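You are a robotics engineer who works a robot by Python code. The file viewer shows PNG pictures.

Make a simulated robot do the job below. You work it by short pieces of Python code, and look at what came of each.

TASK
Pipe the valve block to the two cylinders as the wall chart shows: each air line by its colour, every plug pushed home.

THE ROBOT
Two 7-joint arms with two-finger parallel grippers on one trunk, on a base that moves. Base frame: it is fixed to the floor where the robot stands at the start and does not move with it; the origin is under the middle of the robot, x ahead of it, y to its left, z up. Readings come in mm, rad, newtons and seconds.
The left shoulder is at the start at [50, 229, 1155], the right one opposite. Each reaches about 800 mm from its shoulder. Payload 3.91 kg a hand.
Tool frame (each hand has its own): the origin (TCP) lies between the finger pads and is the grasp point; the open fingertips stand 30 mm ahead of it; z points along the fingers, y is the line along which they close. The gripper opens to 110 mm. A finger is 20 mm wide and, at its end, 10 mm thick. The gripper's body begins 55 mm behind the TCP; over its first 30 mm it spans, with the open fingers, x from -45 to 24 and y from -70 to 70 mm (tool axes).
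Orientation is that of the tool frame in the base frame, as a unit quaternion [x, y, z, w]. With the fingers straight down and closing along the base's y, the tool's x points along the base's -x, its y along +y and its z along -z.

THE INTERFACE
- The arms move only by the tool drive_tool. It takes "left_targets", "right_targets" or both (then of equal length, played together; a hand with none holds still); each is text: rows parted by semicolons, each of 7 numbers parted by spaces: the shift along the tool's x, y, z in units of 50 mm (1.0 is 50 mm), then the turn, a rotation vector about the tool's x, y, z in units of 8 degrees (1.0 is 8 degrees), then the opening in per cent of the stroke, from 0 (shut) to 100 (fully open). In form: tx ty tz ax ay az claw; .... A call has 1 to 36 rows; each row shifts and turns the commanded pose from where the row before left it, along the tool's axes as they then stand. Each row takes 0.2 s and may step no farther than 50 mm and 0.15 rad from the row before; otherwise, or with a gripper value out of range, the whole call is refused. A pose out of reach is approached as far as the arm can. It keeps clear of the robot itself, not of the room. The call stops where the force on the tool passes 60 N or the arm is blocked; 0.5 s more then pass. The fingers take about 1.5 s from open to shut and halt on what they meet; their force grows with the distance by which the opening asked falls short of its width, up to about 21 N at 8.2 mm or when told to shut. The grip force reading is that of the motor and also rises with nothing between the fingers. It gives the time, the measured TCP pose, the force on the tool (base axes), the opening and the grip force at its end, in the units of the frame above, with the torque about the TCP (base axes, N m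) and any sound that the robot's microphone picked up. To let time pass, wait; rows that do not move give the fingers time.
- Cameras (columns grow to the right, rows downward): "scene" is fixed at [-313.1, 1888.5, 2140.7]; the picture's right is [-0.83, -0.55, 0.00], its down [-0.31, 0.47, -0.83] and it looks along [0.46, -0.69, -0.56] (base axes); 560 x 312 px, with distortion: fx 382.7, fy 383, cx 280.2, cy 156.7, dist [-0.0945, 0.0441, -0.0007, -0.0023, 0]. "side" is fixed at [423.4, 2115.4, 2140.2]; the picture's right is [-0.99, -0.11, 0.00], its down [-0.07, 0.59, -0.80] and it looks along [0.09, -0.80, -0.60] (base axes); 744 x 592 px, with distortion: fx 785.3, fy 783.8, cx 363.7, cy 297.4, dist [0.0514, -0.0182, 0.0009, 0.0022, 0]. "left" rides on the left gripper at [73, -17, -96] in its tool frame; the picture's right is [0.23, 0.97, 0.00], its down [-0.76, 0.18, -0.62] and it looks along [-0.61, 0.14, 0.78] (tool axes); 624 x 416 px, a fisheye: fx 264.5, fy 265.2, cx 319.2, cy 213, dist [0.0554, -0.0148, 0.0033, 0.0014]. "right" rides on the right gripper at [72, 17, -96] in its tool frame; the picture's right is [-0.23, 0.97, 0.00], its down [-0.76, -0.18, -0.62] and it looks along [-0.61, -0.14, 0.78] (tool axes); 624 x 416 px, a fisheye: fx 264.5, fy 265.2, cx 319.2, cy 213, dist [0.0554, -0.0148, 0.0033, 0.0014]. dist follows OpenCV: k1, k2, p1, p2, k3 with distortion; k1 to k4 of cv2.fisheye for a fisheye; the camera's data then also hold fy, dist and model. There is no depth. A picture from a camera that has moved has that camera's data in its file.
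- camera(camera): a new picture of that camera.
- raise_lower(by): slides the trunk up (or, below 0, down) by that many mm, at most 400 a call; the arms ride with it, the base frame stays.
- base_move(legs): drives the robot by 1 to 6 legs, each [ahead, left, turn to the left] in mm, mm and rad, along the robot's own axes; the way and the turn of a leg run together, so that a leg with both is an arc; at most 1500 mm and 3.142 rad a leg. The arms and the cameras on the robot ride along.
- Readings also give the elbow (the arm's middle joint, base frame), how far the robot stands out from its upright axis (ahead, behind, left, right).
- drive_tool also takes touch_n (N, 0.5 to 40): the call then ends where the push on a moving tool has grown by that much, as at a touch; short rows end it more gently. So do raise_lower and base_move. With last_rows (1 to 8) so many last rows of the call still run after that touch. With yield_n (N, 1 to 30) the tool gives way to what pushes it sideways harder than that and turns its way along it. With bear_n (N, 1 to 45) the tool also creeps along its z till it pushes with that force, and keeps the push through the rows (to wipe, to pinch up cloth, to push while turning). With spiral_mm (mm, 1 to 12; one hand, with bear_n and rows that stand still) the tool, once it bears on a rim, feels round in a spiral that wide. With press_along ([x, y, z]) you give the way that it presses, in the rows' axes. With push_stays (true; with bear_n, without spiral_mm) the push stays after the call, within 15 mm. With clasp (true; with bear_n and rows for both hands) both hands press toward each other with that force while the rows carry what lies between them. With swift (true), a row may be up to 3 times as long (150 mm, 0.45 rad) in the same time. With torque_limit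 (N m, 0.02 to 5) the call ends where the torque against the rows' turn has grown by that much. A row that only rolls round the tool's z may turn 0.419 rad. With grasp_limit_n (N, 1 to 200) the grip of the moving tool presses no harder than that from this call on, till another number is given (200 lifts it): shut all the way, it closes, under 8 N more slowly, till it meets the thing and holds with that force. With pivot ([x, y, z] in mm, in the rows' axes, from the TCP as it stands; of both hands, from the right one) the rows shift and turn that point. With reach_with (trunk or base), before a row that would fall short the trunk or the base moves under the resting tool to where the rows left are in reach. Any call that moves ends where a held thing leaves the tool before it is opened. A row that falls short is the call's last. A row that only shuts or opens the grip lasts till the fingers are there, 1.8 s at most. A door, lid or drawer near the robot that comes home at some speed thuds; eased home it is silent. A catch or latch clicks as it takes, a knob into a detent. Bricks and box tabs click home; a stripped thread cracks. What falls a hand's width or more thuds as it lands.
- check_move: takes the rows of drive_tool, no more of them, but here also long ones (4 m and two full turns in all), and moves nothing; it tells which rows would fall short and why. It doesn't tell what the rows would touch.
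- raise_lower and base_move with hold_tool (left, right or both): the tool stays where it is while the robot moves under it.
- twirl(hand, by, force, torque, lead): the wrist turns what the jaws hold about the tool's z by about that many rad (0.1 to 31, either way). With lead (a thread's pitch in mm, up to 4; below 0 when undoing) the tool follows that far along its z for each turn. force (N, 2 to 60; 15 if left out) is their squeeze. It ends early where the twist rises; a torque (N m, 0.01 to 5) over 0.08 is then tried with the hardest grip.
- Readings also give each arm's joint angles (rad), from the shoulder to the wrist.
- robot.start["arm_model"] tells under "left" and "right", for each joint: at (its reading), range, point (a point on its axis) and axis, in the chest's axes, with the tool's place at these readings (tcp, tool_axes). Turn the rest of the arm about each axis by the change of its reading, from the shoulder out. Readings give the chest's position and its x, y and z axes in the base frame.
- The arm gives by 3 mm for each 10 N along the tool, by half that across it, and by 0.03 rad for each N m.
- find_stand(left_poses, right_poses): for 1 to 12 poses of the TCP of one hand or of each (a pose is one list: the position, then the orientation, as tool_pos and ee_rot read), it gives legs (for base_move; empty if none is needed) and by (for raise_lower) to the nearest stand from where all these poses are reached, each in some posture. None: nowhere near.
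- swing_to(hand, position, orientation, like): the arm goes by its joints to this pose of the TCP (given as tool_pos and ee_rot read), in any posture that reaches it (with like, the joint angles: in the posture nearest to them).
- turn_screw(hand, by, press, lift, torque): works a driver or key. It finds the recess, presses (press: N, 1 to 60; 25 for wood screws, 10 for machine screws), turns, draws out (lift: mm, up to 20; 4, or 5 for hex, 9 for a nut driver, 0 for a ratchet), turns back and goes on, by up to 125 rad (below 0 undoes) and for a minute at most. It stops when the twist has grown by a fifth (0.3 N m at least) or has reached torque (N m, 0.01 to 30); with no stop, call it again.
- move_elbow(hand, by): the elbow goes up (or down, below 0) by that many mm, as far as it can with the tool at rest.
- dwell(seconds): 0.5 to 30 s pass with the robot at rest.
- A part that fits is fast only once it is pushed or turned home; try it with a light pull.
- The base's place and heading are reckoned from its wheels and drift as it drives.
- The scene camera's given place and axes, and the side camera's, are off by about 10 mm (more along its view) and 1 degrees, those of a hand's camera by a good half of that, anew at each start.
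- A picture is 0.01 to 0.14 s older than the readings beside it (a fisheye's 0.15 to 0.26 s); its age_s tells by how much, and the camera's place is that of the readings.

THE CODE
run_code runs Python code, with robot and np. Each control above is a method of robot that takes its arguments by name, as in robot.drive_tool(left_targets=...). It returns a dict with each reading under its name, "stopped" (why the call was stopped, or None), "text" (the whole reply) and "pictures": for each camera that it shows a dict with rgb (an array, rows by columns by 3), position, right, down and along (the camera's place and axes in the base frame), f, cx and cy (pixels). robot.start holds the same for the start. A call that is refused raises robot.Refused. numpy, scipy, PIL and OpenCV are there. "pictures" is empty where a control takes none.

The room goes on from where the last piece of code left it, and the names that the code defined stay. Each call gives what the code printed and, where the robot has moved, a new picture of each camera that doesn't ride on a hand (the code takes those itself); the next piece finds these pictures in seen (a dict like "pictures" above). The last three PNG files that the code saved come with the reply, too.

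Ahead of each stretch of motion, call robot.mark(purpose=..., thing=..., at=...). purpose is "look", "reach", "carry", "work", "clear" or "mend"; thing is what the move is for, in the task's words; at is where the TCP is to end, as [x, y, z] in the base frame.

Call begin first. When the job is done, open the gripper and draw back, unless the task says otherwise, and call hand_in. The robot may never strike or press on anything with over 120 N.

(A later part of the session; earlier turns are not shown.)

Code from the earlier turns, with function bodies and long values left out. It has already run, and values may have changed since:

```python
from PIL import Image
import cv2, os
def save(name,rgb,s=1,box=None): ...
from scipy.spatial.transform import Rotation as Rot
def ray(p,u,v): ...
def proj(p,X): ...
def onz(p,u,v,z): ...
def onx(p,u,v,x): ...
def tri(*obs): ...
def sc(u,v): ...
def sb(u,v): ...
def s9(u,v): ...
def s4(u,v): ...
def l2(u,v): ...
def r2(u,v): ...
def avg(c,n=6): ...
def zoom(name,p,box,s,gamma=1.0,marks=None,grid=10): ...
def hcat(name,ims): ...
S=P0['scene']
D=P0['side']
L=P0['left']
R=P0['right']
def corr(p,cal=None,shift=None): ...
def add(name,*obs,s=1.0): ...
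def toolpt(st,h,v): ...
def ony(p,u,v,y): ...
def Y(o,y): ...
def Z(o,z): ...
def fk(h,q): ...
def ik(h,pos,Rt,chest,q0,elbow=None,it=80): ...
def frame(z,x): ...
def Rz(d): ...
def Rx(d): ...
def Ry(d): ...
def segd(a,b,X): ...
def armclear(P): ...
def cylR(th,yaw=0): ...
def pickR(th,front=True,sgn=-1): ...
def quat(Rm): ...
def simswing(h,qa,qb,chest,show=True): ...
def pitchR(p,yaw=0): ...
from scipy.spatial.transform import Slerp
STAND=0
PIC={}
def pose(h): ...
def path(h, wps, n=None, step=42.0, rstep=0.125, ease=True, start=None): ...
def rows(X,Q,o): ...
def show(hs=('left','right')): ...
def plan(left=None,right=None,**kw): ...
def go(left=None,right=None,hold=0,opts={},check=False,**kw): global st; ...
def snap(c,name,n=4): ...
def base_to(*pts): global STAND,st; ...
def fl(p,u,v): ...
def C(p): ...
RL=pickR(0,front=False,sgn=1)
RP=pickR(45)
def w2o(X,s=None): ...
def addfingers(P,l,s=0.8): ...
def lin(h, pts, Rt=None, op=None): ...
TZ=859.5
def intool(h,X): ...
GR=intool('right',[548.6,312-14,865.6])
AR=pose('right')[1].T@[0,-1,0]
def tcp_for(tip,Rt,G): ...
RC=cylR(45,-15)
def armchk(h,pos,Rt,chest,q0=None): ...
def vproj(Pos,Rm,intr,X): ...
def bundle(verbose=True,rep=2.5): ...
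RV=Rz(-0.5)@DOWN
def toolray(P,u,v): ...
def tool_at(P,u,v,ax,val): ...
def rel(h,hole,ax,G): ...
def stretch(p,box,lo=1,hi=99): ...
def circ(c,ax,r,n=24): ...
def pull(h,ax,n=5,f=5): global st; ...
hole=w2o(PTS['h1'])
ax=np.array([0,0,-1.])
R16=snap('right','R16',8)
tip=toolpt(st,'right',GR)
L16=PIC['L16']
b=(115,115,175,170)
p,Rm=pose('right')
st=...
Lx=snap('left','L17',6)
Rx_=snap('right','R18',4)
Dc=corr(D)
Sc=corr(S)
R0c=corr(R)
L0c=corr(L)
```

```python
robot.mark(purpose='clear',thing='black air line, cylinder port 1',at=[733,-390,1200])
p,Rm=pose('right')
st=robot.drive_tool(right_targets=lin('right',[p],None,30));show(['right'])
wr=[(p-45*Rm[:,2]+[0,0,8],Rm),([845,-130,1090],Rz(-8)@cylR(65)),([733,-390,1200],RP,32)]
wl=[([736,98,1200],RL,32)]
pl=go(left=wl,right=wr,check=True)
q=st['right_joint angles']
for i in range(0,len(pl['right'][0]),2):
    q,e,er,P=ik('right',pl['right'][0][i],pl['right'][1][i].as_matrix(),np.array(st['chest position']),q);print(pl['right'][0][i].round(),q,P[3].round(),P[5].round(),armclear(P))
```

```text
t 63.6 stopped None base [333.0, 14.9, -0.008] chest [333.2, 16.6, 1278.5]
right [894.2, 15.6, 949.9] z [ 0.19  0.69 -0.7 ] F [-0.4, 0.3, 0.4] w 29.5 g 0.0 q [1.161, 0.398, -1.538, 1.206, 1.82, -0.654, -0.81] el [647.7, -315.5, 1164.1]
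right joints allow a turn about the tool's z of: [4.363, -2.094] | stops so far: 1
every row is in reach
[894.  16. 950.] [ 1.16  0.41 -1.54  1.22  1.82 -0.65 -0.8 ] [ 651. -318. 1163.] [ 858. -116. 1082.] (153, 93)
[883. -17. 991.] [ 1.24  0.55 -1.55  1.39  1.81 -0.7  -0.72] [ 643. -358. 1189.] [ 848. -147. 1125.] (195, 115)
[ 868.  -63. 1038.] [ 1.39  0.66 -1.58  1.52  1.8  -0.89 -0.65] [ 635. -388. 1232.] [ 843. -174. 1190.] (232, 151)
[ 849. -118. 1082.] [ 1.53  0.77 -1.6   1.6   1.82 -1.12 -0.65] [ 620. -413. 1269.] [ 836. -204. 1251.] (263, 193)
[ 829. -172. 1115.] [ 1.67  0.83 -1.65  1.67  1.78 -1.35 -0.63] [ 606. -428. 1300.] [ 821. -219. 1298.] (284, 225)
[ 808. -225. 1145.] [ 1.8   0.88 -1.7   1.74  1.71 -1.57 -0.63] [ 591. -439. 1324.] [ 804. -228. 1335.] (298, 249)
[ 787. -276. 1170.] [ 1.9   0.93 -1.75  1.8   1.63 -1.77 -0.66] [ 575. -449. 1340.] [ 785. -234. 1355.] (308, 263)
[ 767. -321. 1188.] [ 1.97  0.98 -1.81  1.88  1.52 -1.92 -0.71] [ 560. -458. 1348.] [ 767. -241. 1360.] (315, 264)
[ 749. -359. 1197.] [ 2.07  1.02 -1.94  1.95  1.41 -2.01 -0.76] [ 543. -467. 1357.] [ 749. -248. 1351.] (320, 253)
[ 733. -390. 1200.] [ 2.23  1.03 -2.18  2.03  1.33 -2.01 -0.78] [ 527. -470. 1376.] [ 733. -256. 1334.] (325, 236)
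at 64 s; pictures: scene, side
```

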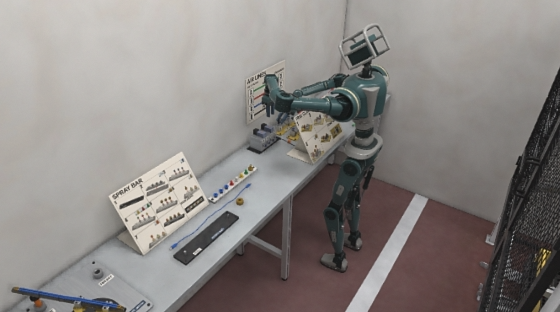

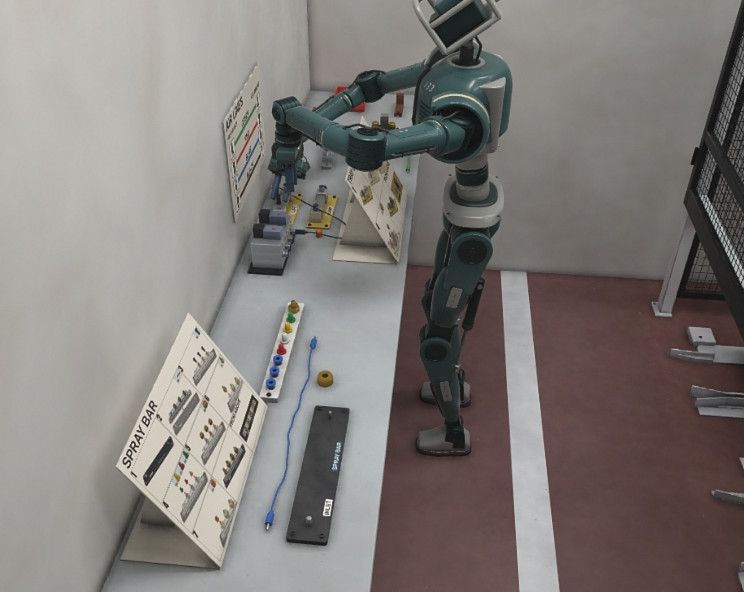

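```python
wr=[(p-45*Rm[:,2]+[0,0,8],Rm),([850,-130,1070],Rz(-8)@cylR(65)),([778,-385,1080],pickR(40),32)]
wl=[([783,85,1200],RL,32)]
go(left=wl,right=wr)
print(st['stands out'])
Lx=snap('left','L19',4);Rx_=snap('right','R19',4)
zoom('a.png',Lx,(0,0,624,300),2,.8,grid=50);zoom('b.png',Rx_,(0,0,624,300),2,.8,grid=50)
```

```text
t 67.7 stopped None base [333.0, 14.9, -0.008] chest [332.6, 15.2, 1281.4]
left [782.2, 87.5, 1198.5] z [-0. -0. -1.] F [0.5, 0.7, 0.2] w 31.7 g 0.0 q [1.976, 0.443, -1.756, 1.662, -1.206, 1.534, -0.389] el [652.4, 359.2, 1393.2]
right [777.1, -382.4, 1080.1] z [ 0.   -0.64 -0.76] F [0.3, 0.0, 0.6] w 31.5 g 0.1 q [1.77, 0.965, -2.007, 1.834, 1.145, -1.805, -0.728] el [570.0, -459.4, 1312.7]
left joints allow a turn about the tool's z of: [2.618, -3.84] | right joints allow a turn about the tool's z of: [3.84, -2.269] | stops so far: 1
[505.0, 295.0, 407.0, 544.0]
at 68 s; pictures: scene, side, a.png, b.png
```

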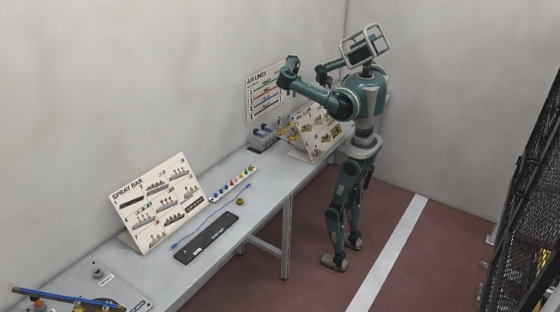

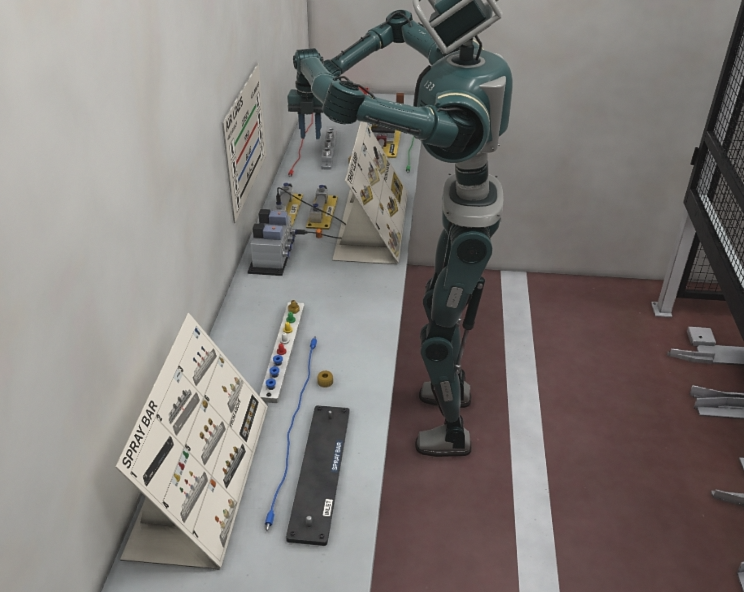

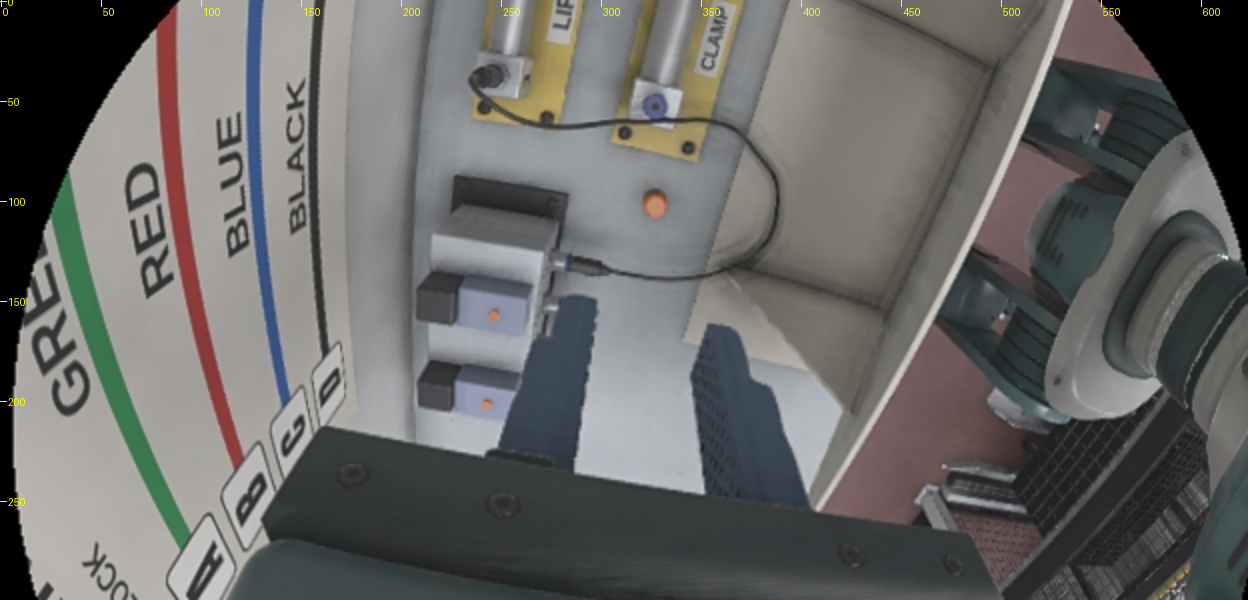

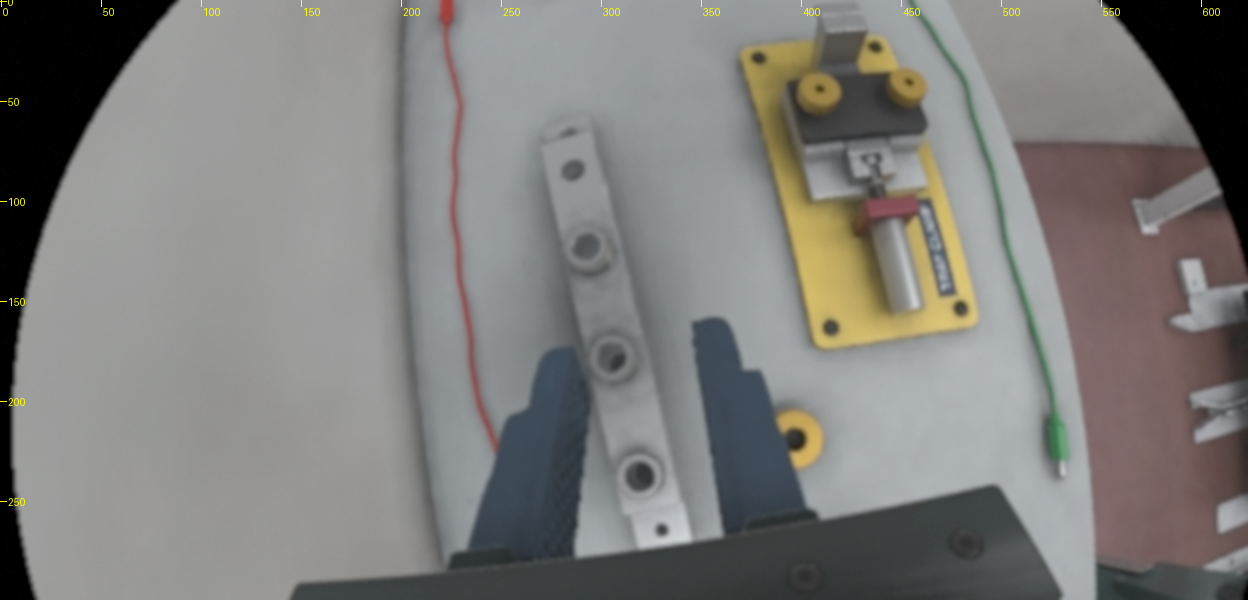

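```python
R19=PIC['R19']
gA=onz(corr(R19),528.5,218,865.6);rB=onz(corr(R19),222,5,865.6);print(gA,rB,'wall',onz(corr(R19),202,100,860),onz(corr(R19),208,200,860))
robot.mark(purpose='reach',thing='green air line',at=[520,-343,890])
base_to((80,-390))
print(st['stands out'])
Lx=snap('left','L20',4);Rx_=snap('right','R20',4)
zoom('a.png',Lx,(0,0,624,300),2,.8,grid=50);zoom('b.png',Rx_,(0,0,624,300),2,.8,grid=50)
```

```text
[ 516.16 -336.25  865.6 ] [ 919.01 -796.86  865.6 ] wall [ 963.82 -604.54  860.  ] [ 967.61 -440.86  860.  ]
t 71.7 stopped None base [78.9, -379.1, -0.019] chest [79.1, -383.3, 1281.0]
left [528.0, -312.8, 1197.8] z [-0.  0. -1.] F [-0.2, 0.0, 0.3] w 31.7 g 0.1 q [1.976, 0.443, -1.756, 1.662, -1.206, 1.534, -0.389] el [403.9, -40.7, 1391.8]
right [524.3, -782.7, 1080.7] z [ 0.   -0.64 -0.77] F [0.3, 0.0, -0.1] w 31.5 g 0.1 q [1.77, 0.967, -2.007, 1.834, 1.145, -1.805, -0.728] el [316.9, -858.5, 1310.1]
stops so far: 1
[504.0, 295.0, 406.0, 545.0]
at 72 s; pictures: scene, side, a.png, b.png
```

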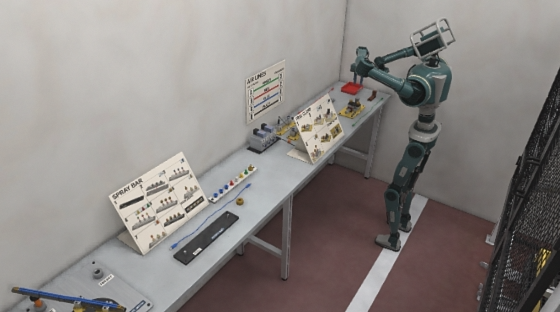

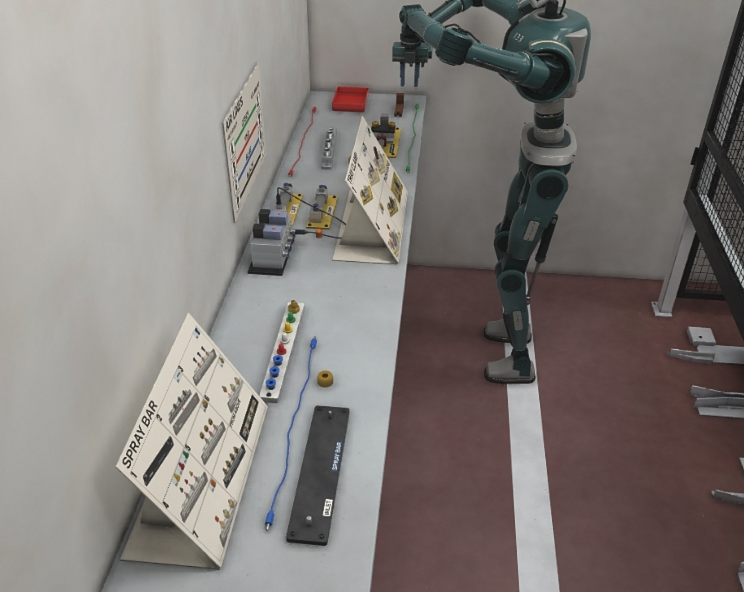

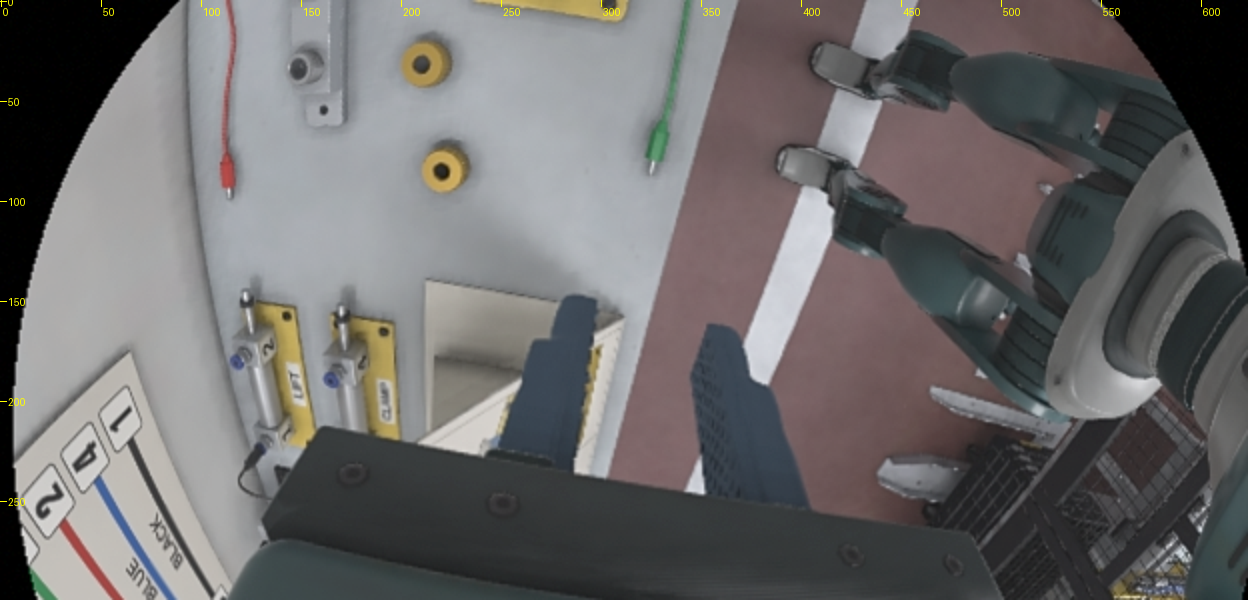

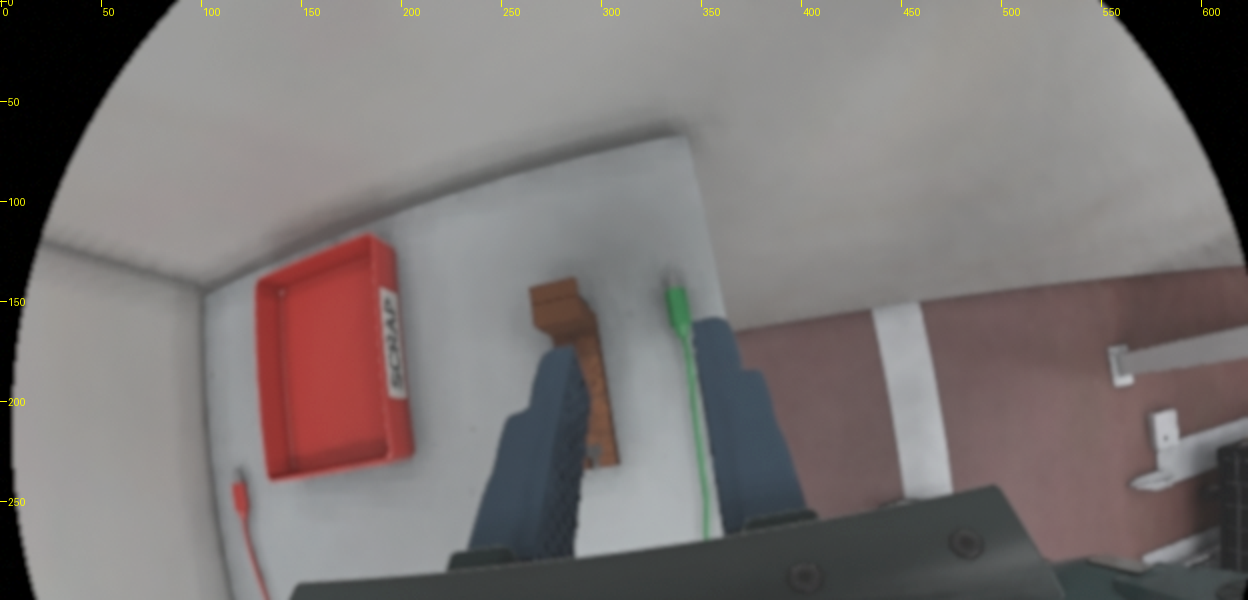

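```python
from PIL import ImageDraw
def ortho(p,c,half,z,s=8,gamma=0.8,grid=10,world=False):
    q=C(p) if world else corr(p); hx,hy=(half,half) if np.isscalar(half) else half
    xs=c[0]+hx-(np.arange(2*hx*s)+.5)/s; ys=c[1]+hy-(np.arange(2*hy*s)+.5)/s
    Yy,X=np.meshgrid(ys,xs); uv=proj(q,np.stack([X.ravel(),Yy.ravel(),np.full(X.size,z)],1)).astype(np.float32)
    im=cv2.remap(p['rgb'],uv[:,0].reshape(X.shape),uv[:,1].reshape(X.shape),cv2.INTER_CUBIC)
    im=Image.fromarray((255*(im/255.)**gamma).astype(np.uint8)); d=ImageDraw.Draw(im,'RGBA')
    for x in range(int(np.ceil((c[0]-hx)/grid))*grid,int(c[0]+hx)+1,grid):
        r=(c[0]+hx-x)*s; d.line([0,r,im.width,r],fill=(255,255,0,70)); d.text((2,r),str(x),fill='yellow')
    for y in range(int(np.ceil((c[1]-hy)/grid))*grid,int(c[1]+hy)+1,grid):
        r=(c[1]+hy-y)*s; d.line([r,0,r,im.height],fill=(255,255,0,70)); d.text((r+2,2),str(y),fill='yellow')
    return im
L20=PIC['L20'];R20=PIC['R20']
a=onz(corr(L20),328,72,867);b=onz(corr(R20),338.5,152,867);print(a,b)
hcat('a.png',[ortho(L20,a,45,867),ortho(R20,b,45,867)])
ortho(R20,b+[50,40,0],(90,150),862,4,grid=20).save('b.png')
print('red',onz(corr(L20),113,86,867),onz(corr(R20),119,248,867),'wall',onz(corr(L20),94,80,860),onz(corr(R20),104,250,860),'corner',onz(corr(R20),101,145,860),onz(corr(R20),343,68,860))
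```

```text
[ 519.   -327.82  867.  ] [ 512.9  -867.21  867.  ]
red [ 915.97 -257.19  867.  ] [ 917.5  -793.72  867.  ] wall [ 972.11 -266.44  860.  ] [ 974.84 -795.25  860.  ] corner [  964.45 -1003.2    860.  ] [ 483.13 -992.96  860.  ]
at 72 s; pictures: a.png, b.png
```

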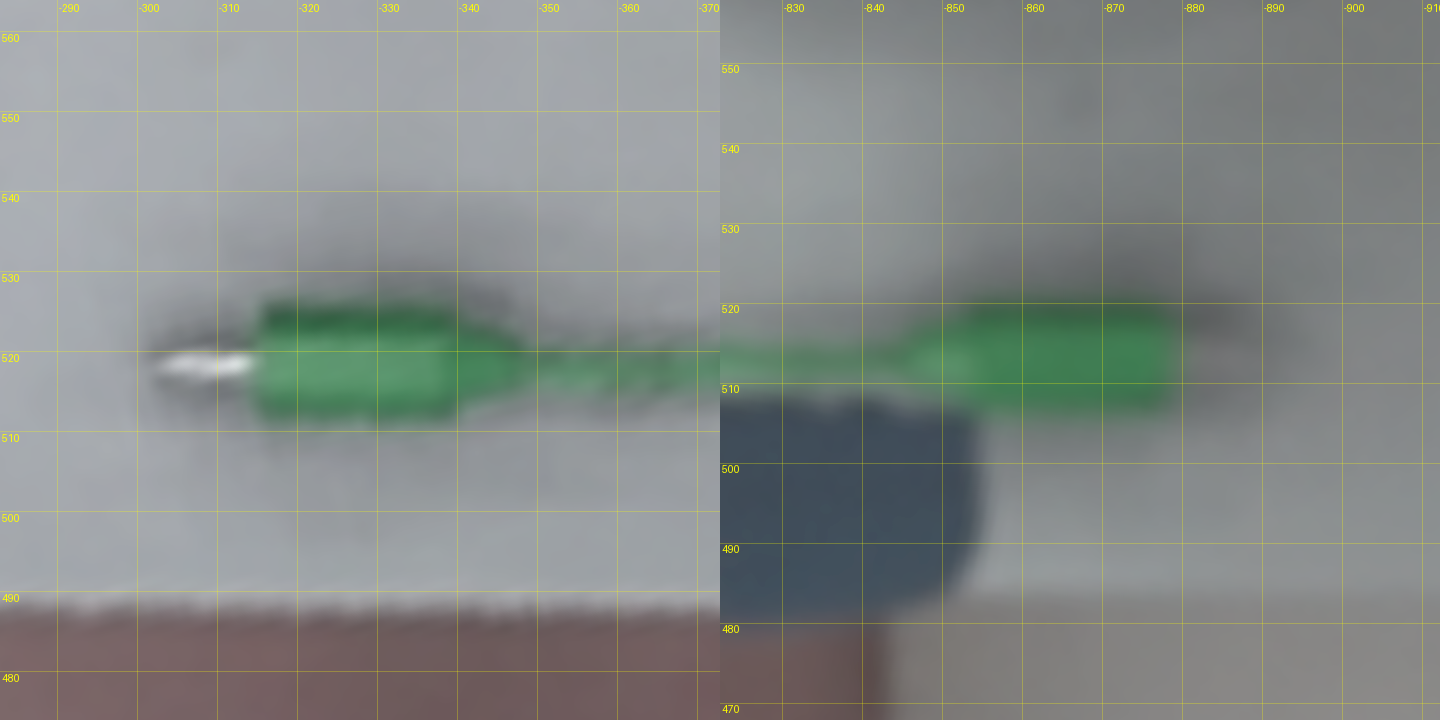

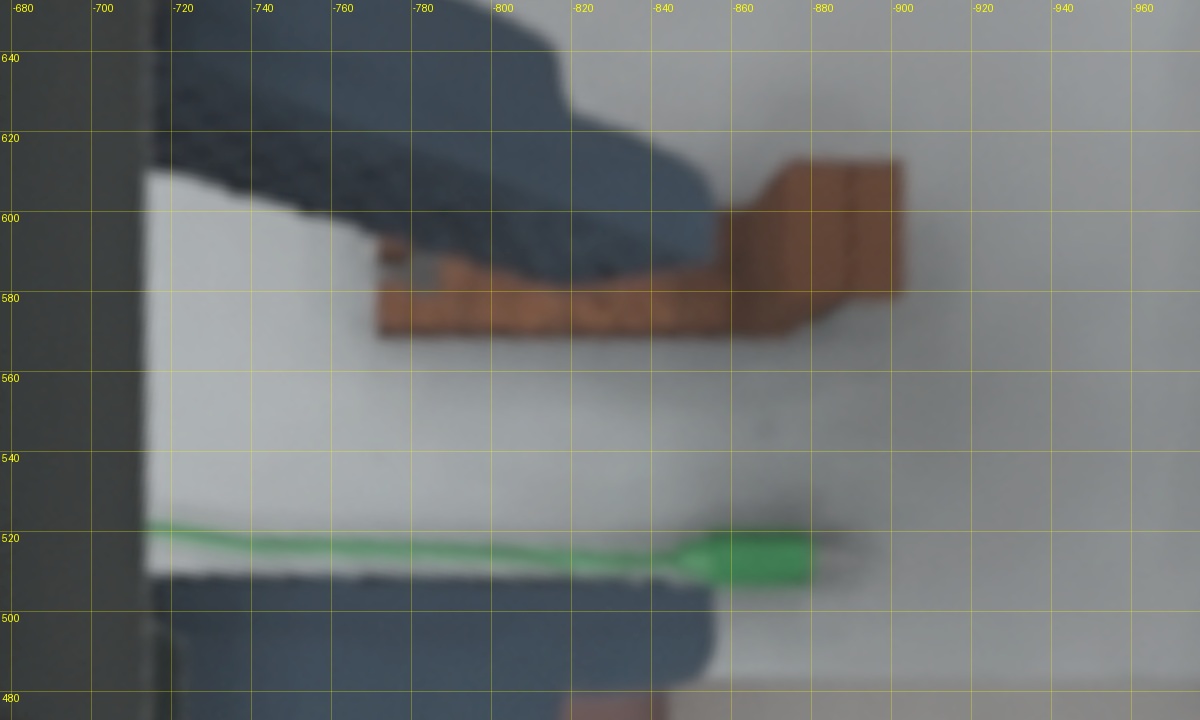

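```python
RLg=Rz(-0.8)@RL;RPg=Rz(-0.8)@RP
wl=[([519,-330,TZ+30+18],RLg,30)];wr=[([513.5,-846,TZ+28.3+55],RPg,30),([513.3,-850.4,TZ+28.3+18],RPg,30)]
go(left=wl,right=wr,check=True)
go(left=wl,right=wr,hold=2);print(st['stands out'])
Lx=snap('left','L21',4);Rx_=snap('right','R21',4)
hcat('a.png',[ortho(Lx,[519,-328],35,868,10),ortho(Rx_,[513,-866],35,868,10)])
```

```text
every row is in reach
t 73.8 stopped None base [79.1, -378.8, -0.019] chest [79.3, -382.6, 1280.1]
left [519.4, -328.8, 908.3] z [ 0. -0. -1.] F [0.2, -0.5, -1.1] w 30.6 g 0.1 q [1.484, 0.302, -2.049, 1.559, -1.665, 1.065, -0.269] el [432.2, -79.8, 1245.8]
right [510.7, -848.0, 905.4] z [-0.01 -0.7  -0.71] F [-0.6, 0.7, -0.8] w 30.9 g 0.1 q [1.401, 0.913, -2.136, 1.548, 0.888, -1.468, -0.623] el [321.6, -847.9, 1234.4]
left joints allow a turn about the tool's z of: [2.618, -3.316] | right joints allow a turn about the tool's z of: [3.84, -2.443] | stops so far: 1
[495.0, 295.0, 373.0, 535.0]
at 74 s; pictures: scene, side, a.png
```

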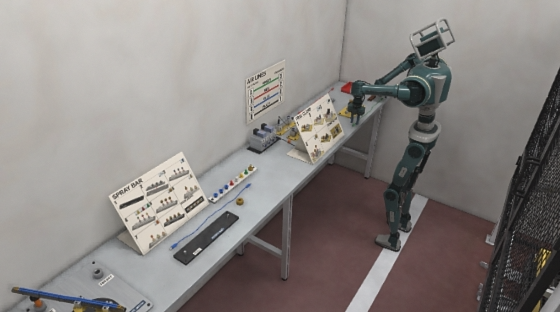

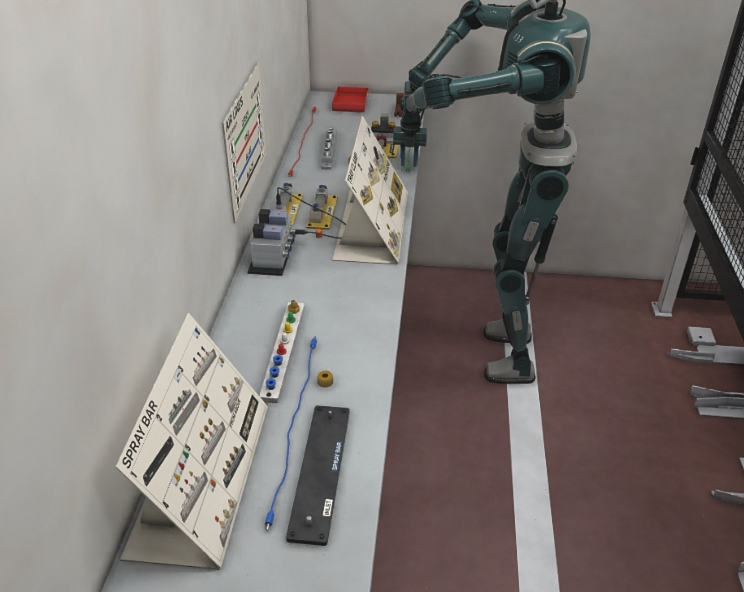

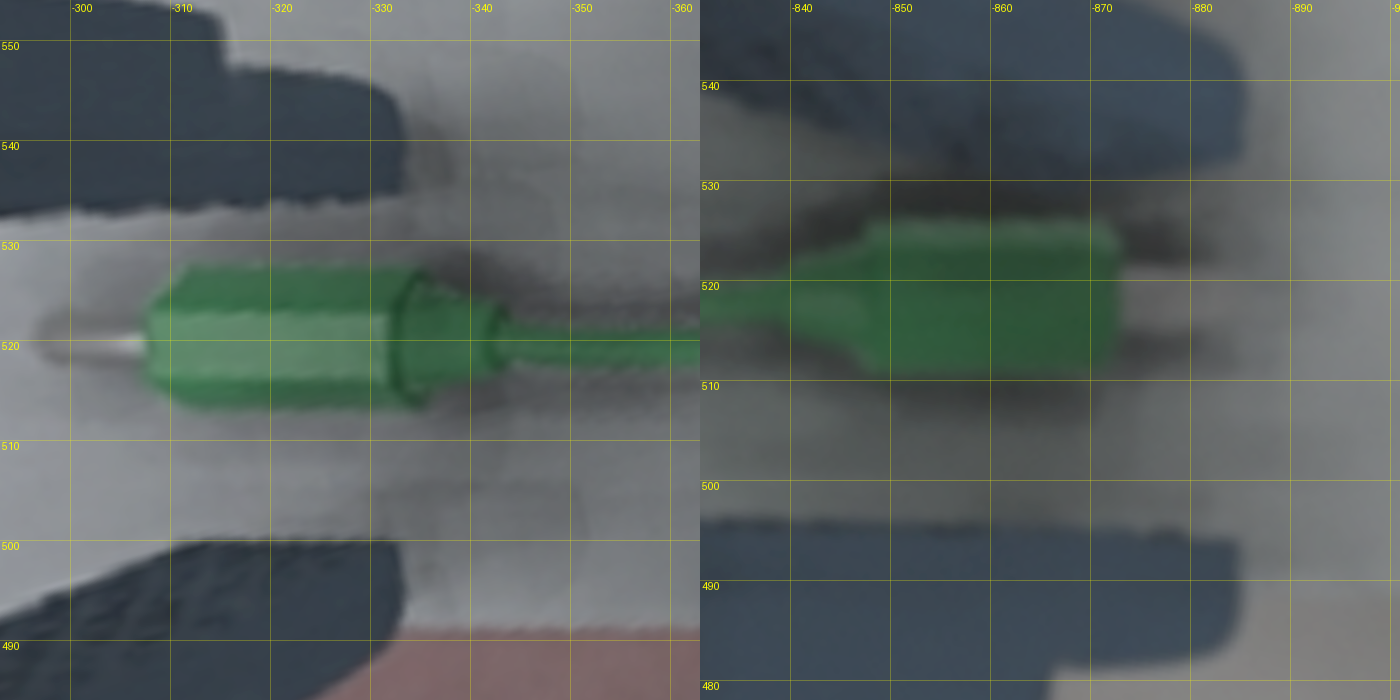

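```python
def grasp(L_=None,R_=None):
    global st
    a={}
    for h,g in (('left',L_),('right',R_)):
        if g is None: continue
        X,Rt=g; X=np.array(X,float)
        a[h+'_targets']=lin(h,[X+[0,0,k] for k in (11,5,1.5,0,0,0,0,0)],Rt,[30,30,30,30,20,0,0,0])
    st=robot.drive_tool(**a);show([k[:-8] for k in a])
grasp(([520.3,-325,TZ+30.5],RLg),([518,-845,TZ+28.8],RPg))
print(toolpt(st,'left',[0,0,30]),toolpt(st,'right',[-10,0,30]))
Lx=snap('left','L22',4);Rx_=snap('right','R22',4)
hcat('a.png',[zoom(None,Lx,(270,110,370,240),7,.6),zoom(None,Rx_,(270,130,370,260),7,.6)])
```

```text
t 76.2 stopped None base [79.1, -378.8, -0.019] chest [79.0, -382.4, 1280.1]
left [522.6, -325.8, 890.5] z [ 0.  0. -1.] F [-1.6, 0.9, 3.1] w 13.6 g 20.9 q [1.447, 0.293, -2.059, 1.515, -1.676, 1.044, -0.291] el [432.6, -85.7, 1232.6]
right [518.7, -845.0, 888.4] z [-0.01 -0.71 -0.7 ] F [-0.1, -1.2, 2.6] w 13.7 g 21.2 q [1.353, 0.85, -2.128, 1.463, 0.89, -1.445, -0.618] el [336.3, -838.0, 1220.6]
left joints allow a turn about the tool's z of: [2.618, -3.316] | right joints allow a turn about the tool's z of: [3.84, -2.443] | stops so far: 1
[ 522.6 -325.8  860.5] [ 518.54 -859.38  860.24]
at 76 s; pictures: scene, side, a.png
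```

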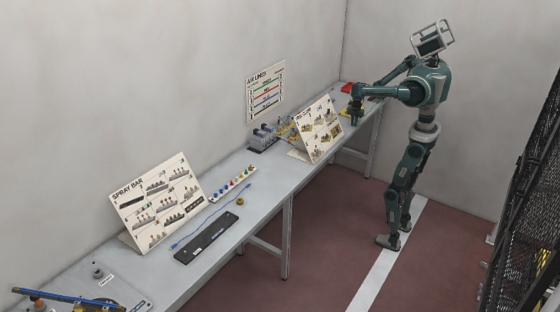

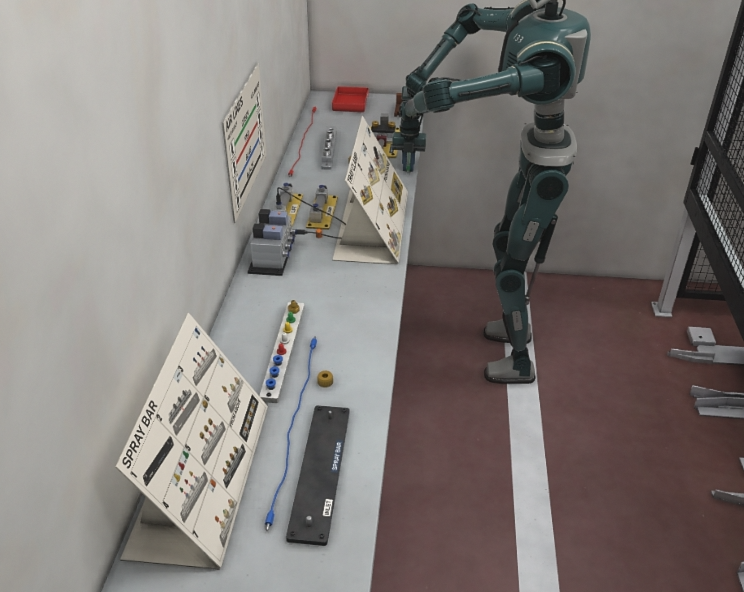

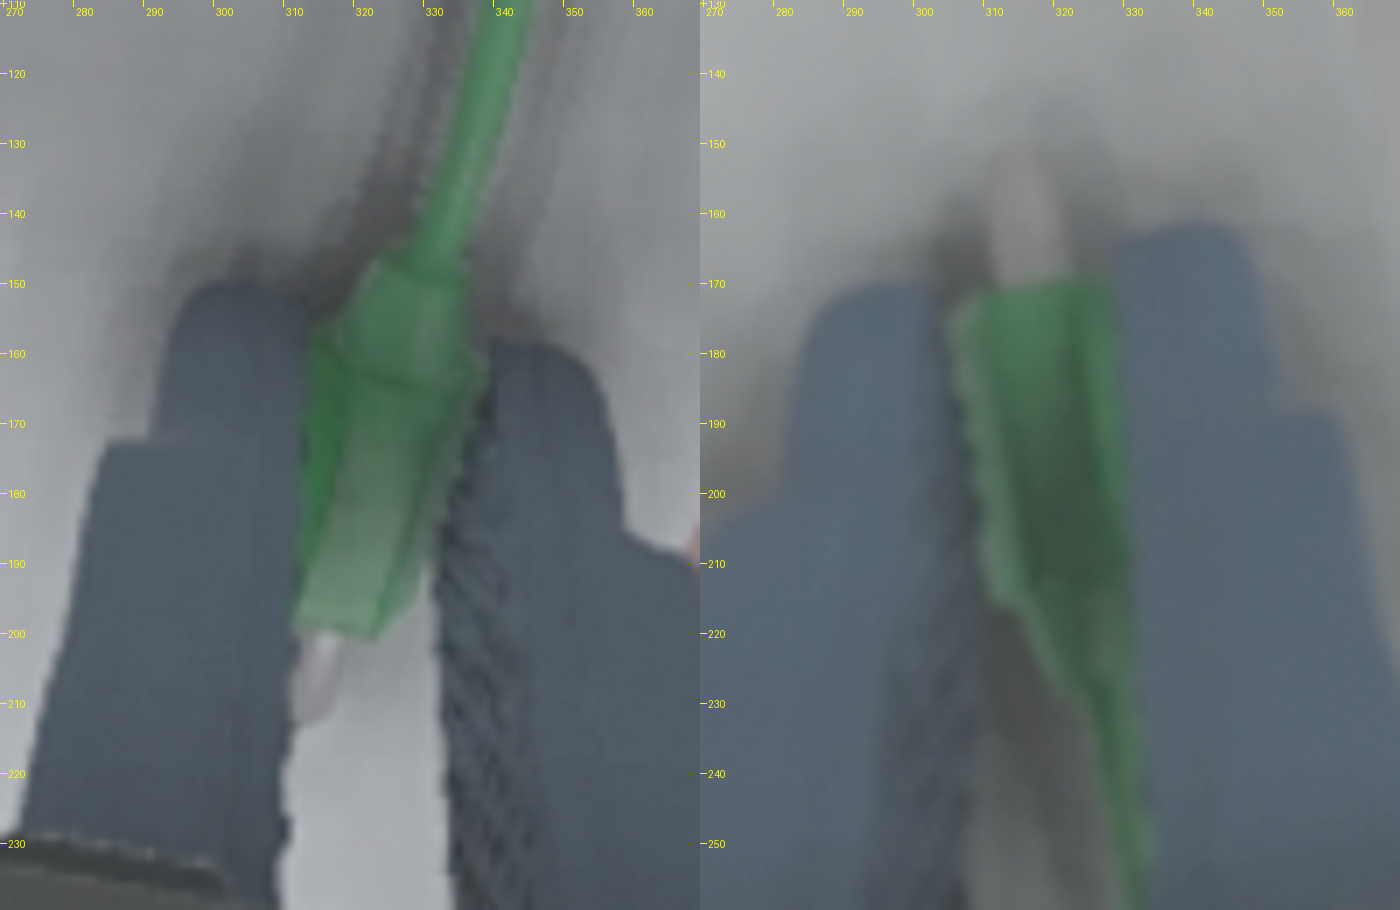

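```python
GL=np.array([-28.5,0.3,24.0]); AL=np.array([-1.,0,0])
AR=np.array([1,0,1])/2**.5; UR=np.array([1,0,-1])/2**.5
GR=np.array([-10,0,30])+25.4*AR+6.06*UR
RC=cylR(45,10)
b=np.array([*st['robot x, y, heading'][:2],0.])
pL,_=pose('left');pR,_=pose('right')
wl=[(pL+[0,-8,45],RLg),(b+[472,85,1134],RV)];wr=[(pR+[-3,10,50],RPg),(tcp_for(b+[520,-290,1090],RC,GR),RC)]
pl=go(left=wl,right=wr,check=True)
q=st['right_joint angles']
for i in range(0,len(pl['left'][0]),2):
    a=pl['left'][0][i]+pl['left'][1][i].apply(GL-47*AL);c=pl['right'][0][i]+pl['right'][1][i].apply(GR-47*AR)
    q,e,er,P=ik('right',pl['right'][0][i],pl['right'][1][i].as_matrix(),np.array(st['chest position']),q)
    print(a.round(),c.round(),round(np.linalg.norm(a-c)),P[3].round(),P[5].round())
```

```text
every row is in reach
[ 522. -344.  866.] [ 519. -838.  866.] 493 [ 336. -835. 1223.] [ 520. -709. 1022.]
[ 521. -352.  918.] [ 516. -826.  920.] 473 [ 323. -852. 1252.] [ 517. -702. 1079.]
[ 518. -352.  959.] [ 517. -806.  963.] 454 [ 297. -873. 1273.] [ 519. -717. 1144.]
[ 516. -349. 1002.] [ 521. -783. 1008.] 434 [ 276. -885. 1287.] [ 525. -738. 1205.]
[ 516. -344. 1042.] [ 529. -758. 1052.] 414 [ 268. -889. 1295.] [ 537. -763. 1253.]
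[ 518. -335. 1074.] [ 543. -733. 1088.] 399 [ 272. -886. 1298.] [ 555. -787. 1282.]
[ 522. -322. 1096.] [ 560. -708. 1115.] 388 [ 286. -879. 1296.] [ 578. -806. 1290.]
[ 527. -308. 1107.] [ 580. -687. 1130.] 383 [ 306. -866. 1289.] [ 603. -818. 1282.]
[ 533. -293. 1110.] [ 599. -669. 1137.] 382 [ 327. -850. 1278.] [ 626. -823. 1264.]
at 76 s; pictures: scene, side
```

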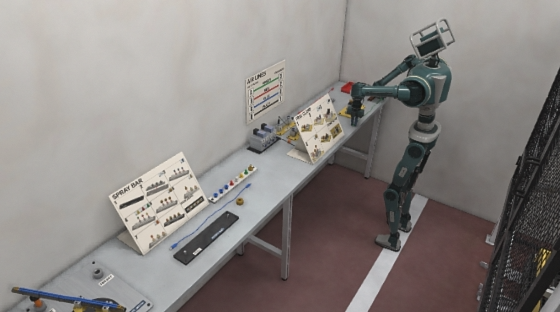

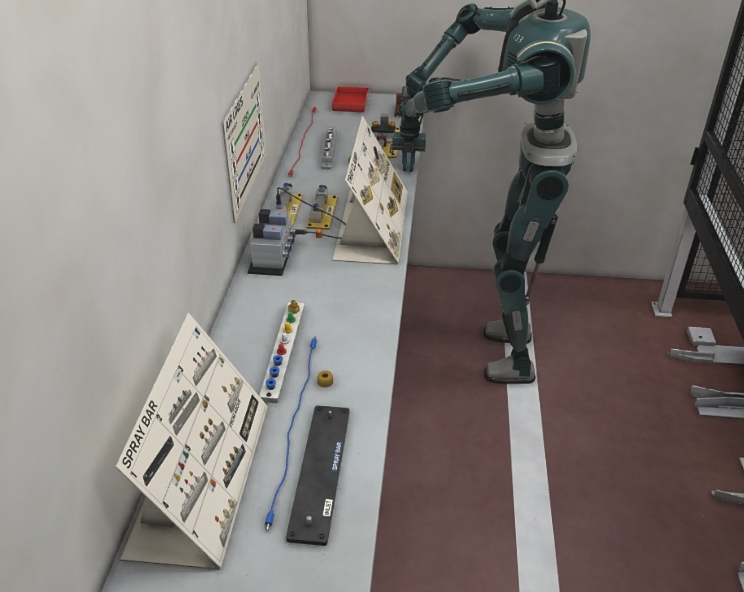

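```python
mid=Slerp([0,1],Rot.from_matrix([RPg,RC]))(0.35).as_matrix()
wr=[(pR+[-2,10,55],RPg),([572,-775,1040],mid),(tcp_for(b+[535,-290,1090],RC,GR),RC)]
robot.mark(purpose='carry',thing='green air line',at=[792,295,927])
go(left=wl,right=wr);print(st['stands out'])
```

```text
t 80.1 stopped None base [79.1, -378.8, -0.019] chest [79.4, -383.1, 1281.7]
left [551.8, -294.5, 1133.6] z [-0.01  0.   -1.  ] F [-0.2, 0.6, 0.0] w 13.6 g 20.7 q [1.806, 0.478, -1.754, 1.641, -1.365, 1.492, -2.007] el [411.4, -30.5, 1341.3]
right [620.1, -694.0, 1131.0] z [-0.12  0.7  -0.7 ] F [0.2, 1.1, 0.4] w 13.7 g 21.2 q [1.477, 0.857, -1.447, 0.963, 2.281, -1.634, -1.621] el [344.8, -836.2, 1264.8]
left joints allow a turn about the tool's z of: [0.873, -5.411] | right joints allow a turn about the tool's z of: [4.887, -1.396] | stops so far: 1
[615.0, 295.0, 418.0, 512.0]
at 80 s; pictures: scene, side
```

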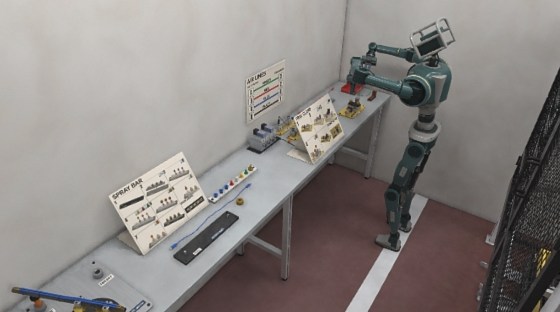

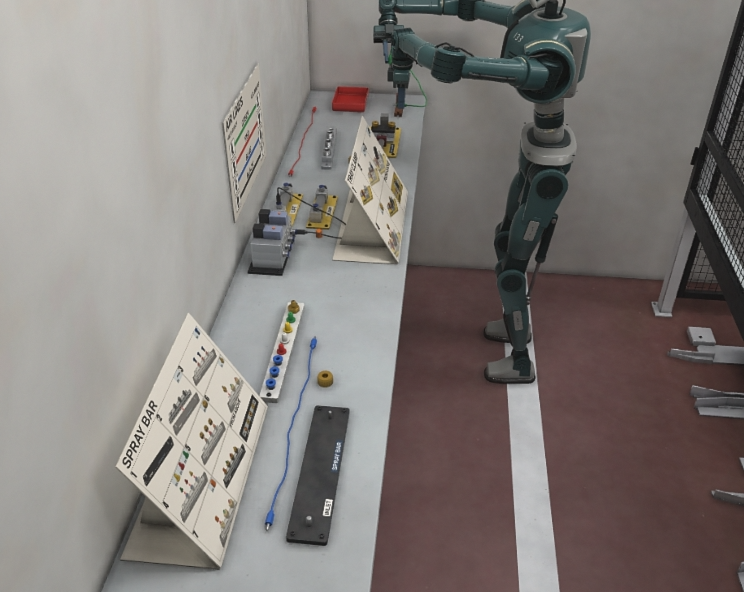

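```python
def base_to(*pts,head=None):
    global st,STAND
    x,y,a=st['robot x, y, heading']; legs=[]
    for X,Yy in pts:
        t=0. if head is None else head-a
        d=Rz(-np.degrees(a+t/2))@[X-x,Yy-y,0]; legs.append([float(d[0]),float(d[1]),float(t)]); x,y=X,Yy; a+=t
    st=robot.base_move(legs=legs); STAND+=1; show(); print(st['stands out'])
base_to((320,-320),(323,20))
st=robot.dwell(seconds=0.5);show()
Lx=snap('left','L23',4);Rx_=snap('right','R23',4)
zoom('a.png',Lx,(0,0,624,300),2,.8,grid=50);zoom('b.png',Rx_,(0,0,624,300),2,.8,grid=50)
```

```text
t 85.5 stopped None base [321.7, 16.9, -0.021] chest [325.1, 16.8, 1282.3]
left [796.7, 101.4, 1132.2] z [-0.01  0.   -1.  ] F [0.1, 0.4, 0.4] w 13.6 g 21.4 q [1.806, 0.478, -1.754, 1.642, -1.365, 1.491, -2.005] el [658.3, 367.5, 1343.8]
right [862.6, -297.6, 1131.9] z [-0.12  0.7  -0.7 ] F [0.6, 0.3, 0.0] w 13.7 g 21.2 q [1.478, 0.857, -1.449, 0.965, 2.279, -1.634, -1.62] el [583.4, -436.9, 1265.3]
stops so far: 1
[615.0, 295.0, 418.0, 512.0]
t 86.1 stopped None base [321.7, 17.0, -0.021] chest [324.9, 17.1, 1282.3]
left [796.5, 101.6, 1132.4] z [-0.01  0.   -1.  ] F [-0.1, -0.1, -0.6] w 13.6 g 21.0 q [1.806, 0.478, -1.754, 1.642, -1.365, 1.491, -2.005] el [658.3, 367.5, 1343.8]
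right [862.4, -297.4, 1132.0] z [-0.12  0.7  -0.7 ] F [-0.2, -0.4, -0.7] w 13.7 g 20.7 q [1.478, 0.857, -1.449, 0.965, 2.279, -1.634, -1.62] el [583.4, -436.9, 1265.3]
stops so far: 1
at 86 s; pictures: scene, side, a.png, b.png
```

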